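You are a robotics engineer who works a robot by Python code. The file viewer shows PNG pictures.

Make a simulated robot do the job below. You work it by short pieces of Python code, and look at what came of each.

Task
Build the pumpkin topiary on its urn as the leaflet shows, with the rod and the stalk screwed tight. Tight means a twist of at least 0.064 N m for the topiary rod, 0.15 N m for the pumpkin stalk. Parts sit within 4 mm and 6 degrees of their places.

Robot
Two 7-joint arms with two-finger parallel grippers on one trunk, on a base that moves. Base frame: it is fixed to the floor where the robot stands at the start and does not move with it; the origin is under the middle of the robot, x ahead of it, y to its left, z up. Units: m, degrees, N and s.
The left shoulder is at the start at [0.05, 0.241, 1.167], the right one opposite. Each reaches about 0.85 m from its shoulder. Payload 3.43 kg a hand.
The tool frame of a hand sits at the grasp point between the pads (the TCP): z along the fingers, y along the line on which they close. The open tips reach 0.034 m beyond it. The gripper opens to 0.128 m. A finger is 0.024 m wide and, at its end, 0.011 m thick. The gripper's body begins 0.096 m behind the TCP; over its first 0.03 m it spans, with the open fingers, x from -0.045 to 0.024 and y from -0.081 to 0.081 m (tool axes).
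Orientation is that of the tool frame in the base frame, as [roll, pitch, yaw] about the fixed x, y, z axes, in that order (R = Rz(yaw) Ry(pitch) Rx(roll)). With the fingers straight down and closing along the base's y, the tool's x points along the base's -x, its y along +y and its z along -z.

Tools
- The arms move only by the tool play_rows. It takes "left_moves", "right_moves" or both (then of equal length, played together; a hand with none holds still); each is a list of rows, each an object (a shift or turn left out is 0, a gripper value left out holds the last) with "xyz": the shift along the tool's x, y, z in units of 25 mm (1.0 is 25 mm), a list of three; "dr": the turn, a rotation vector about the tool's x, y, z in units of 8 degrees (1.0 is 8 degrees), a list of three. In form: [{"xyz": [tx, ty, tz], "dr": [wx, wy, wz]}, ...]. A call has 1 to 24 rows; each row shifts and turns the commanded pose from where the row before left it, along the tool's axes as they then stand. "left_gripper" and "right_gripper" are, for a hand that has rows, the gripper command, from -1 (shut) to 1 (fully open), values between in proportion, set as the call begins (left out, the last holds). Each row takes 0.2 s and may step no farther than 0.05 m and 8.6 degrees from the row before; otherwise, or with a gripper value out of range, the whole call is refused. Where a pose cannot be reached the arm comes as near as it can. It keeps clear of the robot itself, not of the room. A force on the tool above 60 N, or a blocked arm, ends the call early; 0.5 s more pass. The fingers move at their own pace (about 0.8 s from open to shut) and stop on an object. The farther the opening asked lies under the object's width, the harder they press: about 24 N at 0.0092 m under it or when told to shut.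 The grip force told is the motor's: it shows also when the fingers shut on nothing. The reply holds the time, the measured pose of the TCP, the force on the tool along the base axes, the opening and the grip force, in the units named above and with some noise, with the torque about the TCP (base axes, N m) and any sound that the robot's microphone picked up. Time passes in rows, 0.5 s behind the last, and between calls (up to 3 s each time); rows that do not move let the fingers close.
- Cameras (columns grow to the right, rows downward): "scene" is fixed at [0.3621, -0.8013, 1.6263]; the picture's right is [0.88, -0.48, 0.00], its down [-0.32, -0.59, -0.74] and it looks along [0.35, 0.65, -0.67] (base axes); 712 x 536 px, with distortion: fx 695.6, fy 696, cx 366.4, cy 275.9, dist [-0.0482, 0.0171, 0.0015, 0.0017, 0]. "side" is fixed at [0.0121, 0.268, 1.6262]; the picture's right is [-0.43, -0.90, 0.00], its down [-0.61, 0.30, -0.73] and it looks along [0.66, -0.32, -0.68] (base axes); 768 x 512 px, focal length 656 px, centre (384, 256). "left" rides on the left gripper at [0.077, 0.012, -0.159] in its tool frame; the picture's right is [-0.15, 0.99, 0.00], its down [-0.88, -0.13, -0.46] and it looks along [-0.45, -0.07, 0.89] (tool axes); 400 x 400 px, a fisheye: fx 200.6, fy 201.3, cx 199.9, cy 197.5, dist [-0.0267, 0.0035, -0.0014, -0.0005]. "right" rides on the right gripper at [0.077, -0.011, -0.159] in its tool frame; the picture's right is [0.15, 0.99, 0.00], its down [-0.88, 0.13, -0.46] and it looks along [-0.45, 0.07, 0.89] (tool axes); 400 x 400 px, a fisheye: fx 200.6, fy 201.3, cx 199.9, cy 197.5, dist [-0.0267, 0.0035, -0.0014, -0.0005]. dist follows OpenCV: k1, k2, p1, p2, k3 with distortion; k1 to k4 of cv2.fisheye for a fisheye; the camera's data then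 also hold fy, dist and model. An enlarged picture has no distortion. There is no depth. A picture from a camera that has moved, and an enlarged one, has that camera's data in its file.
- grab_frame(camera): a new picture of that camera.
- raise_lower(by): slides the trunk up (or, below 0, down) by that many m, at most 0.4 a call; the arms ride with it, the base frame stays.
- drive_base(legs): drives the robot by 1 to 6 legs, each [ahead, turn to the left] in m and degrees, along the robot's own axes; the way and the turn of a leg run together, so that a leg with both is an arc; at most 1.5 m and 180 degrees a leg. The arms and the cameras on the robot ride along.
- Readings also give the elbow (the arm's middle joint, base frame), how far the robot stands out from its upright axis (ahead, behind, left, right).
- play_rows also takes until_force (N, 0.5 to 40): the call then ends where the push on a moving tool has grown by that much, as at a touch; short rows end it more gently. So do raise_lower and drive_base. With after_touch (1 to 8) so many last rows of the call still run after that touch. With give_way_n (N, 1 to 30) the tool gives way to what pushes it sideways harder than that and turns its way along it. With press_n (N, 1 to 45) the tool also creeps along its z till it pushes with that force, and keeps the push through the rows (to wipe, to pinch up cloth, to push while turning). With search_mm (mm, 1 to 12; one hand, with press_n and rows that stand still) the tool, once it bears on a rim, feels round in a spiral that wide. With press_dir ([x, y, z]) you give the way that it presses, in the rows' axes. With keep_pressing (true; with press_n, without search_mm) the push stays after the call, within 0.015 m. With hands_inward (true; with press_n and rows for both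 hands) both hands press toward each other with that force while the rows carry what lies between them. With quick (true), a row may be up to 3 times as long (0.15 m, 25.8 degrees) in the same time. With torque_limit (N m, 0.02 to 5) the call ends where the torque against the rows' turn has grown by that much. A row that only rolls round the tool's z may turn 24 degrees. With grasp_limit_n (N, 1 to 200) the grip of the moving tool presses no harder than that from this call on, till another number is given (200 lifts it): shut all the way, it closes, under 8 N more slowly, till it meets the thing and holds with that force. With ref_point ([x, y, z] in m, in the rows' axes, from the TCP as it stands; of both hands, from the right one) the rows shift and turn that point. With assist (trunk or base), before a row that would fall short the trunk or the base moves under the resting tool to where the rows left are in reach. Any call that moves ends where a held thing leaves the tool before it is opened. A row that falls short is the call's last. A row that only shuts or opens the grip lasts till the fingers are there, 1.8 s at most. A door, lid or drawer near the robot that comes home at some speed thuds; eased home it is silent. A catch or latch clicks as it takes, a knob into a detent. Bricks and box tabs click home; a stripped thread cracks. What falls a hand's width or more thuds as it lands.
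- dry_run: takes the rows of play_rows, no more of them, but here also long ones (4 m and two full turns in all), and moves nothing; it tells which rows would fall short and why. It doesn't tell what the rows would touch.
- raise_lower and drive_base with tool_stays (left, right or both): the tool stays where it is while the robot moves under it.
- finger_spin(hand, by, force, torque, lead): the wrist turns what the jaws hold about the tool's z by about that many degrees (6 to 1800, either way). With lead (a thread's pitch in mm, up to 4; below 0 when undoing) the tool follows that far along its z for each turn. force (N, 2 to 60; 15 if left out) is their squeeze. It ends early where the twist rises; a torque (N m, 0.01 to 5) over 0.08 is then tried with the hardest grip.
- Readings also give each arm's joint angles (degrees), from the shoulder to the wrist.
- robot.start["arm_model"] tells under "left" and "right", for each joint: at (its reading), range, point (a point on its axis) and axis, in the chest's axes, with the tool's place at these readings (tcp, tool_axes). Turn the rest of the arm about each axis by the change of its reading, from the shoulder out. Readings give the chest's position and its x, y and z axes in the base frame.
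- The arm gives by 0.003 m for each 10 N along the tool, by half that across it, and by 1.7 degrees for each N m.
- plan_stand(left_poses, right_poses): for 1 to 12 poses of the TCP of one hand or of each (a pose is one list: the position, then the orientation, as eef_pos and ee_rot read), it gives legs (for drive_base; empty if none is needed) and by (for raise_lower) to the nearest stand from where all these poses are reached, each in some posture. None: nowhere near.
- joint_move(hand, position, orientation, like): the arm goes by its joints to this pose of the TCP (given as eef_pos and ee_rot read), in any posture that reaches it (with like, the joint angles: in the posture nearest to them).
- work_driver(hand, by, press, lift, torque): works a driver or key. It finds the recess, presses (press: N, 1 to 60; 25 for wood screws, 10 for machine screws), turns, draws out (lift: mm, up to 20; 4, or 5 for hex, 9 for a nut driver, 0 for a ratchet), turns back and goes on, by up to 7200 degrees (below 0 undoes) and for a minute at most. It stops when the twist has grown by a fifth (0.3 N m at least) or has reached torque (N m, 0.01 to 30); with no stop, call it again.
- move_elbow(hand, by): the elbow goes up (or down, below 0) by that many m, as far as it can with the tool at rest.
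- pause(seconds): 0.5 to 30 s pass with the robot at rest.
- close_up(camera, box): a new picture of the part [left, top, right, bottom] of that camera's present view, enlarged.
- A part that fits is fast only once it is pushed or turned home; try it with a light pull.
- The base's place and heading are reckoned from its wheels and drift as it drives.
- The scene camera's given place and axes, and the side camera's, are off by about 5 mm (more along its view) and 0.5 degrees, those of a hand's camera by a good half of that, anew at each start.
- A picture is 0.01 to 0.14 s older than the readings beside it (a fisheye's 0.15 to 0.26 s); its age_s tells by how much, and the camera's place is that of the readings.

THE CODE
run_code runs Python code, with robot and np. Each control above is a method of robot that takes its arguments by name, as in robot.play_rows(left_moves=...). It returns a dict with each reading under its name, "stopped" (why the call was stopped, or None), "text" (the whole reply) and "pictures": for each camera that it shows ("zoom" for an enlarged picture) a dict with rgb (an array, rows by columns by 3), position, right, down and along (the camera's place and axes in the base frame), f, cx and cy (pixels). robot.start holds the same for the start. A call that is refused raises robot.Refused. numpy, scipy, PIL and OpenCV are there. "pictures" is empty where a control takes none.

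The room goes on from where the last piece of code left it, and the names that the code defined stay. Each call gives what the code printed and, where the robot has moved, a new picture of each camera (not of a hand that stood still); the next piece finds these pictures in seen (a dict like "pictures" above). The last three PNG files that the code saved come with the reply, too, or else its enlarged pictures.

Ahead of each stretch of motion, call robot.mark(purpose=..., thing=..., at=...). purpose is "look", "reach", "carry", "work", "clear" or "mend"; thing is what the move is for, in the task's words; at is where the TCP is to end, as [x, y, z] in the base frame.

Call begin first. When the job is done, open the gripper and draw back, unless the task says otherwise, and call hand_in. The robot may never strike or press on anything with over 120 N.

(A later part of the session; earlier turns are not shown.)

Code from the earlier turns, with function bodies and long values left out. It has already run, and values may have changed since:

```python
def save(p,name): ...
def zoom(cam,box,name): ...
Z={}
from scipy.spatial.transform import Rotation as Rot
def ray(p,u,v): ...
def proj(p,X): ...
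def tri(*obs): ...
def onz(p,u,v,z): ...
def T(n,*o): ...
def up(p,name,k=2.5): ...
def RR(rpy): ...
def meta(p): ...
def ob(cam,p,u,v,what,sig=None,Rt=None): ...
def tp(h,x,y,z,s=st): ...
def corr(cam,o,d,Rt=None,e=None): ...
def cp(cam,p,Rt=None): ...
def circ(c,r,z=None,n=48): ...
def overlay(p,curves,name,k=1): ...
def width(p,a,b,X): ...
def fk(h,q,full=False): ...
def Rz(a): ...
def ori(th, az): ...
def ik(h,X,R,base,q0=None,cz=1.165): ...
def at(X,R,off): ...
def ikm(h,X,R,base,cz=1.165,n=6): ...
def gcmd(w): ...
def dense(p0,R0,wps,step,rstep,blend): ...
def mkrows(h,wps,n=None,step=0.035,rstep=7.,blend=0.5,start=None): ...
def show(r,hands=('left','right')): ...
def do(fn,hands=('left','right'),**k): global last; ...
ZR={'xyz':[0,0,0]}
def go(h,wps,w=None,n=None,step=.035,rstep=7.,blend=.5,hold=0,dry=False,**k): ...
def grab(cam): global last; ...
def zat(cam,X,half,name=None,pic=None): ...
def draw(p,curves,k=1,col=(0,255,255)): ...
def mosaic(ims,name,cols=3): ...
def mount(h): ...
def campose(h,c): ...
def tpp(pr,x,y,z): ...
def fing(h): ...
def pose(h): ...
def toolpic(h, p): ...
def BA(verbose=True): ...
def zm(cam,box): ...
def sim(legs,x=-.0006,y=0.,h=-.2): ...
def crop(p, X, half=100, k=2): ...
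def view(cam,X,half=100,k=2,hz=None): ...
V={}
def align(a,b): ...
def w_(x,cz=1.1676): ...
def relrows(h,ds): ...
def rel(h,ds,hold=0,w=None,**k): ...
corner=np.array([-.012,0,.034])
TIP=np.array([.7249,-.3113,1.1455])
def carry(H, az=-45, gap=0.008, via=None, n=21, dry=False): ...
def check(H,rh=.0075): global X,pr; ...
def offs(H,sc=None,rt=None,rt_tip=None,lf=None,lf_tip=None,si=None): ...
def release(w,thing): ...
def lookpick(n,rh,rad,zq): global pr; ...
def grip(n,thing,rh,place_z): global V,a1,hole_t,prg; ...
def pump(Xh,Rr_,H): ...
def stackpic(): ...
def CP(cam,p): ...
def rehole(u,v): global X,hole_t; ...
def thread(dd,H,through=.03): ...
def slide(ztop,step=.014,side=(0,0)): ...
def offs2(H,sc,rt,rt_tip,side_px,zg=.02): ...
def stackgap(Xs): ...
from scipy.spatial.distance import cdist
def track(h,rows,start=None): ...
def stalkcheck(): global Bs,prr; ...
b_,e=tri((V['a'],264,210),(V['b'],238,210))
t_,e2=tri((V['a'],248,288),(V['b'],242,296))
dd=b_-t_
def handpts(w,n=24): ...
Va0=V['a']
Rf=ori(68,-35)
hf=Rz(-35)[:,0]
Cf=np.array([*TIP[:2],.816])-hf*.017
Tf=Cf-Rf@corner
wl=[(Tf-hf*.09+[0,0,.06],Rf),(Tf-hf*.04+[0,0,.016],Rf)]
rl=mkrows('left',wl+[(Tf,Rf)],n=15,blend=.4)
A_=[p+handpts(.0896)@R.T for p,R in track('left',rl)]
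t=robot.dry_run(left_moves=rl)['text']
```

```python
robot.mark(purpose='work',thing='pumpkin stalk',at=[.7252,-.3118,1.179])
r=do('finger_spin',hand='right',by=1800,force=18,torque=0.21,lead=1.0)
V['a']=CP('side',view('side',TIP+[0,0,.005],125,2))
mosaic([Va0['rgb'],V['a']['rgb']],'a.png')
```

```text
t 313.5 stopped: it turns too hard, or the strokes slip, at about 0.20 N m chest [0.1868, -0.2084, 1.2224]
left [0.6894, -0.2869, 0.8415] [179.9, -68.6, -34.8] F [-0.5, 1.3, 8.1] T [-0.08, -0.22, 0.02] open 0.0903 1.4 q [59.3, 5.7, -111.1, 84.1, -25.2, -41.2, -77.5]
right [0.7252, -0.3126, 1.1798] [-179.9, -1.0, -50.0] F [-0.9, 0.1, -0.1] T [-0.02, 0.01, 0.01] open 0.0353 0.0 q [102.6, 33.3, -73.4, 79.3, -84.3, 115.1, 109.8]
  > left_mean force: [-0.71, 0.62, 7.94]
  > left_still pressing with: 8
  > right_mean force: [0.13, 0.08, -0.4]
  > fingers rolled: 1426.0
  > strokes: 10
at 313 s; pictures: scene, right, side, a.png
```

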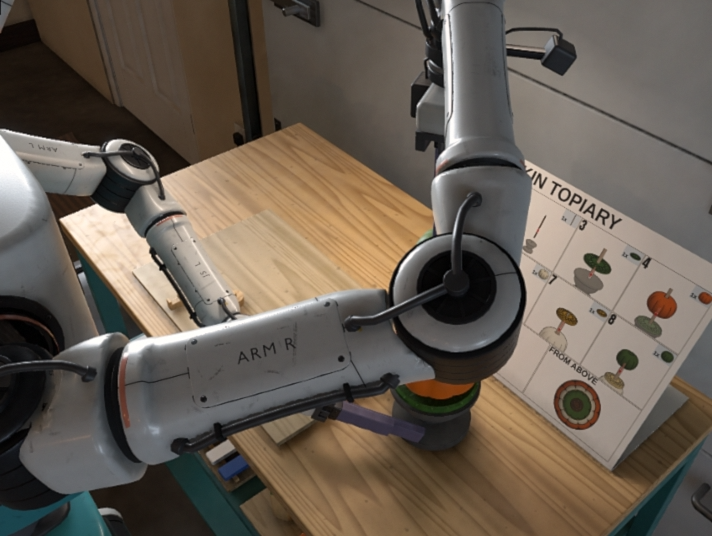

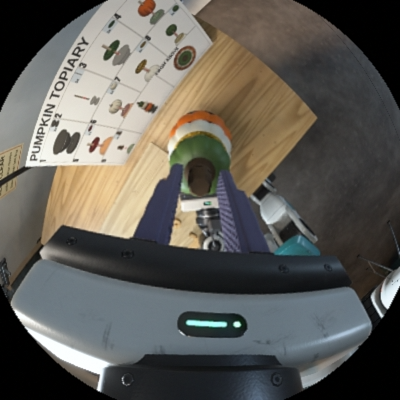

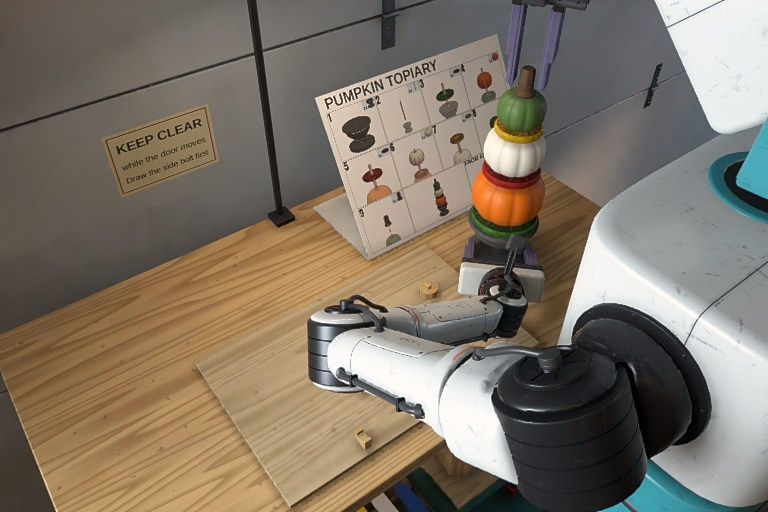

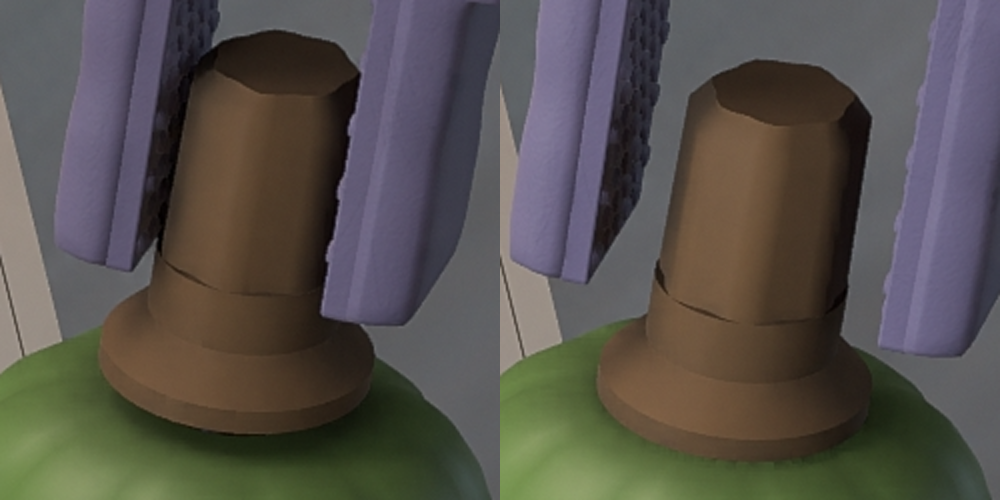

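```python
t0=[robot.pause(seconds=0.5)['right_ft_torque'][2] for i in range(2)]
r=do('play_rows',('right',),right_moves=[ZR,ZR],right_gripper=-1)
tz=[]
for i in range(5):
    r=robot.play_rows(right_moves=[{'dr':[0,0,.1]}]*2,torque_limit=0.26 if i==0 else max(.03,.26-abs(tz[-1][0]))); last=r
    tz.append((r['right_ft_torque'][2],r['left_ft_torque'][2],r['right_ee_rot'][2],r['stopped'],r.get('heard')))
    if r['stopped'] or abs(tz[-1][0])>.23 or (i>=2 and np.mean([abs(x[0]) for x in tz[-2:]])>.18): break
print(t0); [print(x) for x in tz]
show(last)
mosaic([V['a']['rgb'],view('side',TIP+[0,0,.005],125,2)['rgb']],'a.png')
```

```text
t 315.2 stopped: None chest [0.187, -0.2083, 1.2224]
right [0.7257, -0.3127, 1.18] [-179.8, -1.0, -49.9] F [0.8, 0.9, -0.8] T [0.02, -0.02, -0.01] open 0.0223 24.1 q [102.7, 33.3, -73.5, 79.2, -84.4, 115.1, 109.7]
  > left_mean force: [-0.38, 0.78, 8.17]
  > left_still pressing with: 8
  > right_mean force: [0.45, 0.29, -0.06]
  > right joints allow a turn about the tool's z of: [60.0, -280.0]
[0.01, 0.01]
(0.24, 0.0, -51.5, None, None)
t 315.9 stopped: None chest [0.187, -0.2084, 1.2226]
left [0.6895, -0.2869, 0.8415] [179.9, -68.6, -34.7] F [-1.3, 0.0, 8.8] T [-0.07, -0.25, 0.0] open 0.0903 1.5 q [59.3, 5.7, -111.1, 84.1, -25.2, -41.2, -77.5]
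right [0.7254, -0.3125, 1.18] [-179.8, -1.2, -51.5] F [2.4, -0.2, 2.1] T [-0.02, -0.03, 0.24] open 0.0223 23.5 q [104.5, 33.7, -76.5, 79.4, -82.6, 113.5, 111.1]
  > left_still pressing with: 8
  > right joints allow a turn about the tool's z of: [60.0, -280.0]
at 316 s; pictures: scene, right, side, a.png
```

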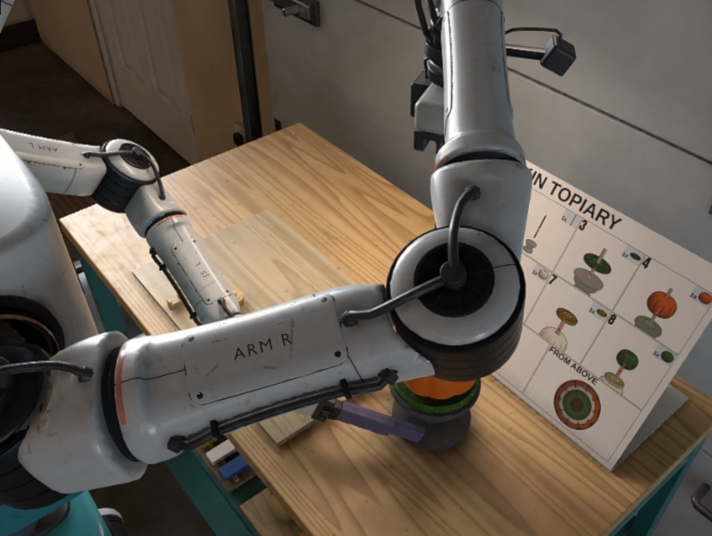

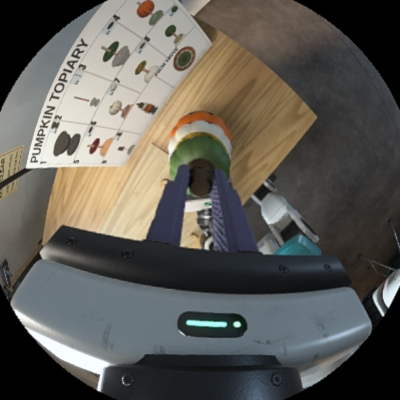

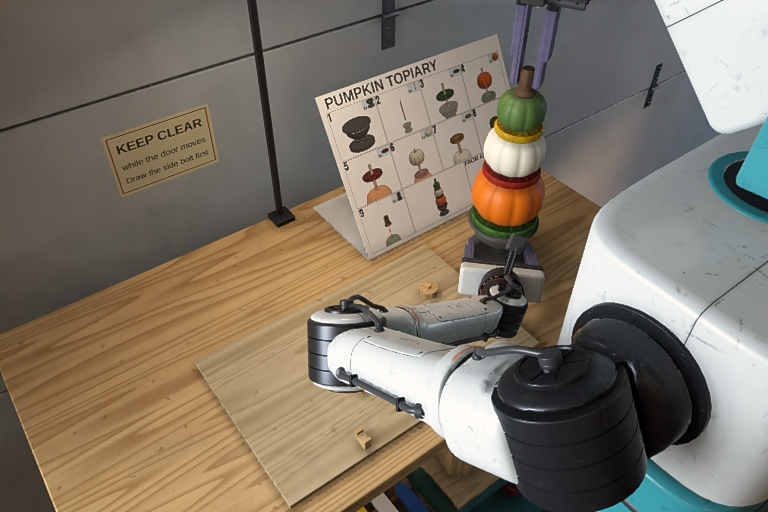

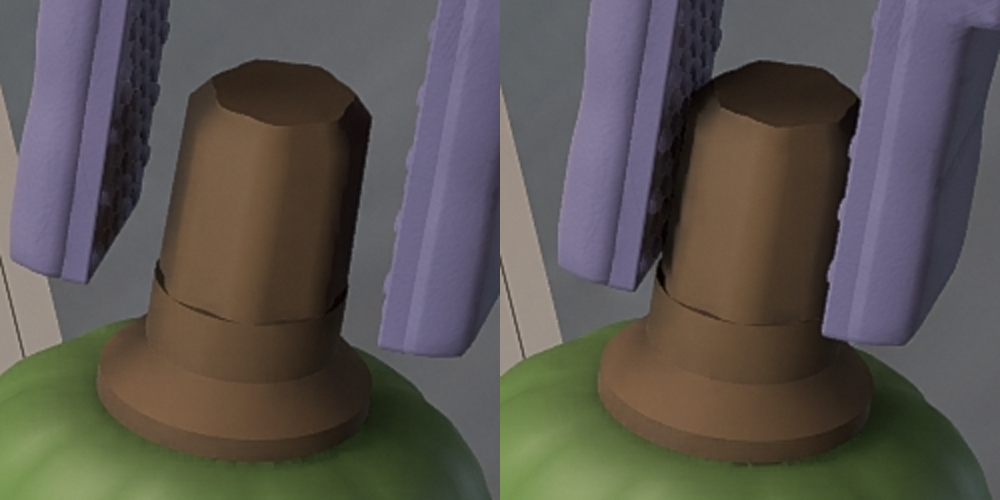

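```python
print([robot.pause(seconds=0.5)['right_ft_torque'][2] for i in range(2)])
robot.mark(purpose='clear',thing='pumpkin stalk',at=[.61,-.34,1.23])
r=do('play_rows',('right',),right_moves=[ZR],right_gripper=gcmd(.085))
pL,RL=pose('left');pR,RRr=pose('right')
tl=lambda a: Rot.from_rotvec(np.radians(a)*np.array([np.sin(np.radians(55)),-np.cos(np.radians(55)),0])).as_matrix()
print((tl(10)@RRr)[:,2])
wr=[(pR+[-.008,.008,.05],tl(9)@RRr),(np.array([.61,-.33,1.23]),tl(16)@RRr)]
wl=[(pL-hf*.008+[0,0,.007],RL),(pL-hf*.05+[0,0,.02],RL),(pL-hf*.14+[0,0,.08],RL)]
rl=mkrows('left',wl,n=9,blend=.15); rr=mkrows('right',wr,n=9,blend=.3)
A_=[p+handpts(.09)@R.T for p,R in track('left',rl)];B_=[p+handpts(.085)@R.T for p,R in track('right',rr)]
print(np.round([stackgap(a) for a in A_],3),[round(float(np.min(np.hypot(np.maximum(0,np.hypot(b[:,0]-TIP[0],b[:,1]-TIP[1])-.012),np.maximum(0,b[:,2]-1.174)))),3) for b in B_])
t=robot.dry_run(left_moves=rl,right_moves=rr)['text'];print(t)
if 'every row' in t:
    r=do('play_rows',left_moves=rl+[ZR]*2,right_moves=rr+[ZR]*2)
    F=CP('side',zm('side',[420,55,610,280])); save(F,'a.png'); up(zm('left',[110,0,270,190]),'b.png',2)
```

```text
[0.14, 0.12]
t 318.0 stopped: None chest [0.1868, -0.2084, 1.2225]
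right [0.7255, -0.3129, 1.1796] [-179.8, -1.3, -51.6] F [0.0, 0.3, -0.4] T [0.02, -0.01, 0.02] open 0.0847 0.1 q [104.5, 33.7, -76.5, 79.4, -82.7, 113.5, 111.3]
  > left_mean force: [-0.46, 0.47, 8.05]
  > left_still pressing with: 8
  > right_mean force: [0.77, -0.34, 0.68]
  > right joints allow a turn about the tool's z of: [60.0, -280.0]
[ 0.1164  0.1264 -0.9851]
[0.009 0.01  0.02  0.027 0.035 0.051 0.066 0.082 0.091] [0.031, 0.029, 0.033, 0.034, 0.031, 0.034, 0.042, 0.052, 0.06]
every row is in reach
t 321.3 stopped: None chest [0.1883, -0.2086, 1.2239]
left [0.5753, -0.2069, 0.9197] [179.3, -67.9, -34.3] F [0.6, 0.1, -0.5] T [0.03, 0.0, 0.03] open 0.0898 0.0 q [64.9, 26.1, -115.2, 123.9, -22.7, -59.1, -85.9]
right [0.6112, -0.3294, 1.2325] [-164.3, 3.5, -51.7] F [-1.2, -0.4, 0.6] T [-0.05, 0.02, -0.01] open 0.0847 0.0 q [119.2, 54.5, -78.1, 112.2, -65.8, 100.4, 127.8]
  > left_mean force: [0.09, 0.26, -0.08]
  > right_mean force: [0.01, -0.09, 0.03]
  > left joints allow a turn about the tool's z of: [130.0, -220.0]
  > right joints allow a turn about the tool's z of: [50.0, -300.0]
at 321 s; pictures: scene, right, left, side, a.png, b.png
```

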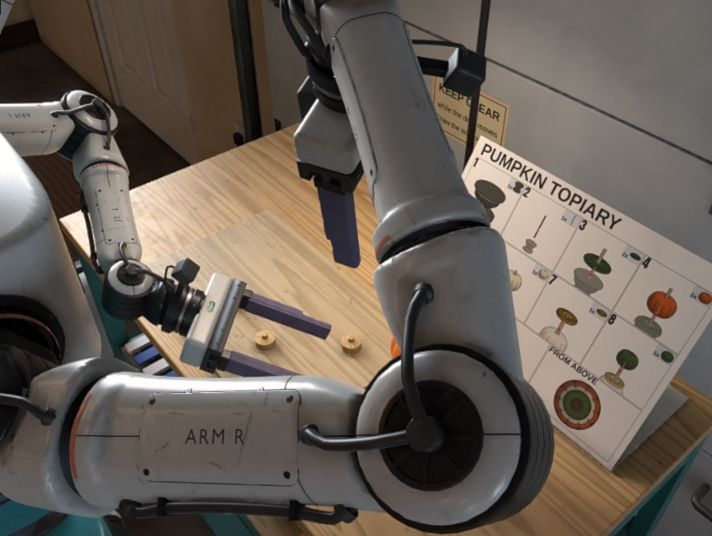

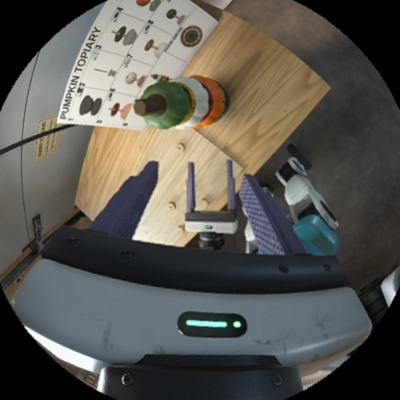

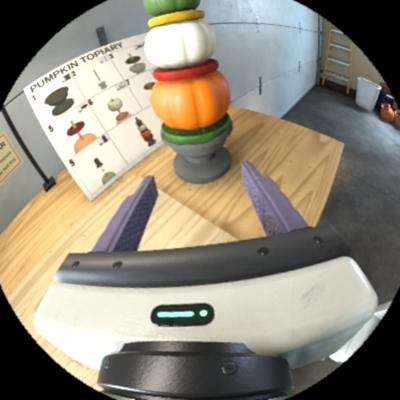

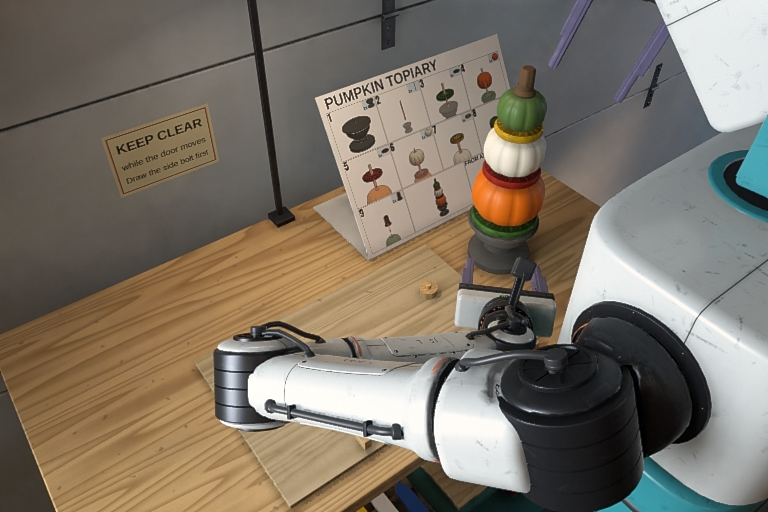

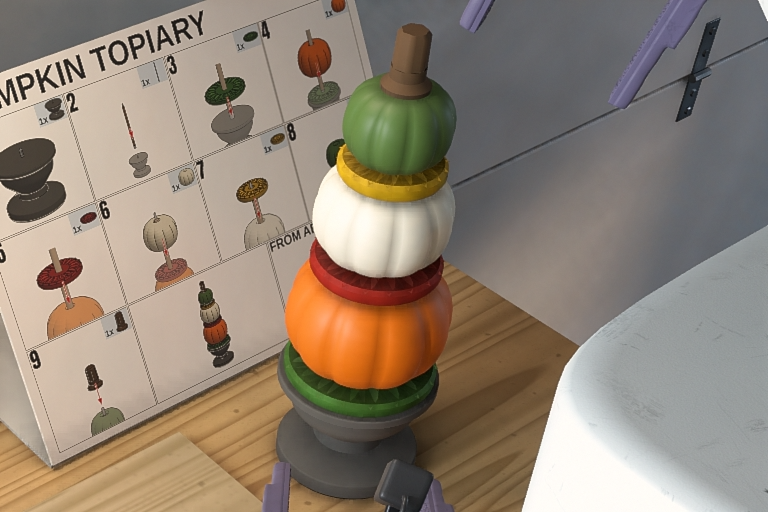

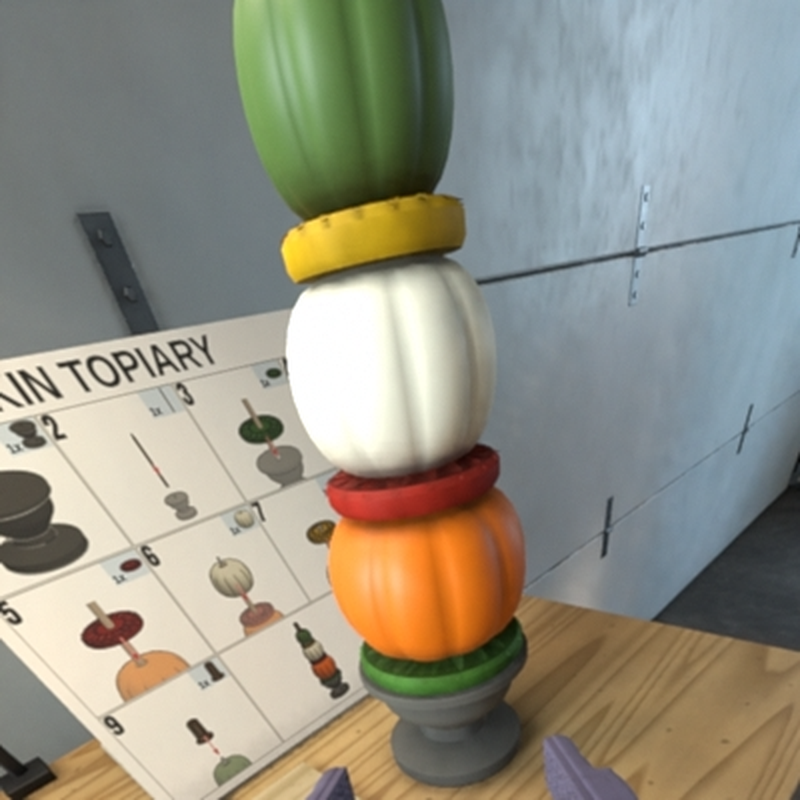

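```python
n_=view('side',TIP+[0,0,.005],125,2)
mosaic([V['a']['rgb'],n_['rgb']],'a.png')
mosaic([Z['u_si']['rgb'],zm('side',[450,185,560,280])['rgb']],'b.png')
```

```text
at 321 s; pictures: a.png, b.png
```

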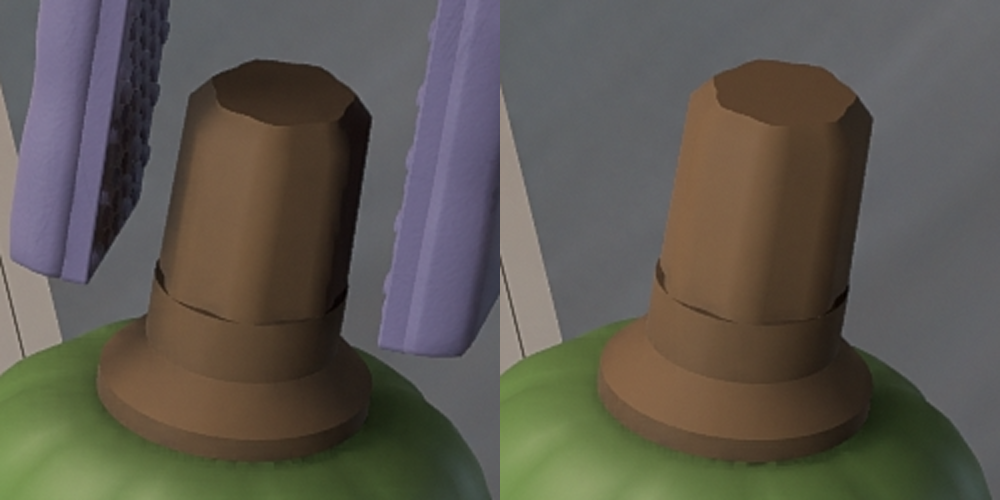

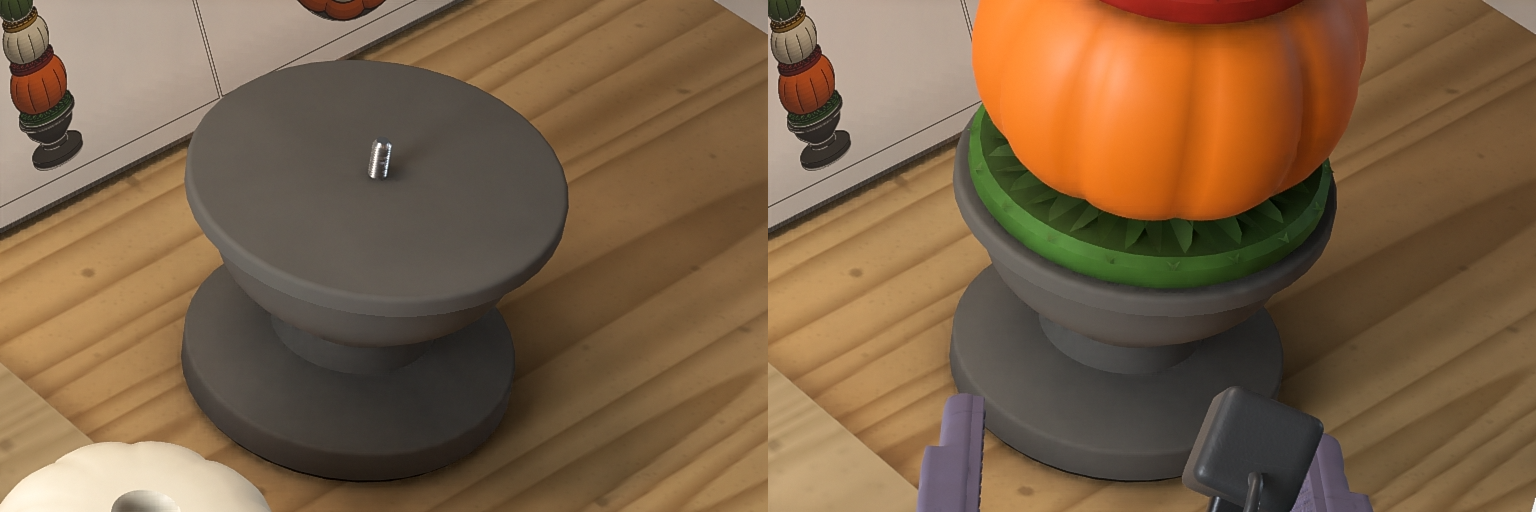

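Request:
hand_in()

```text
Handed in.
```

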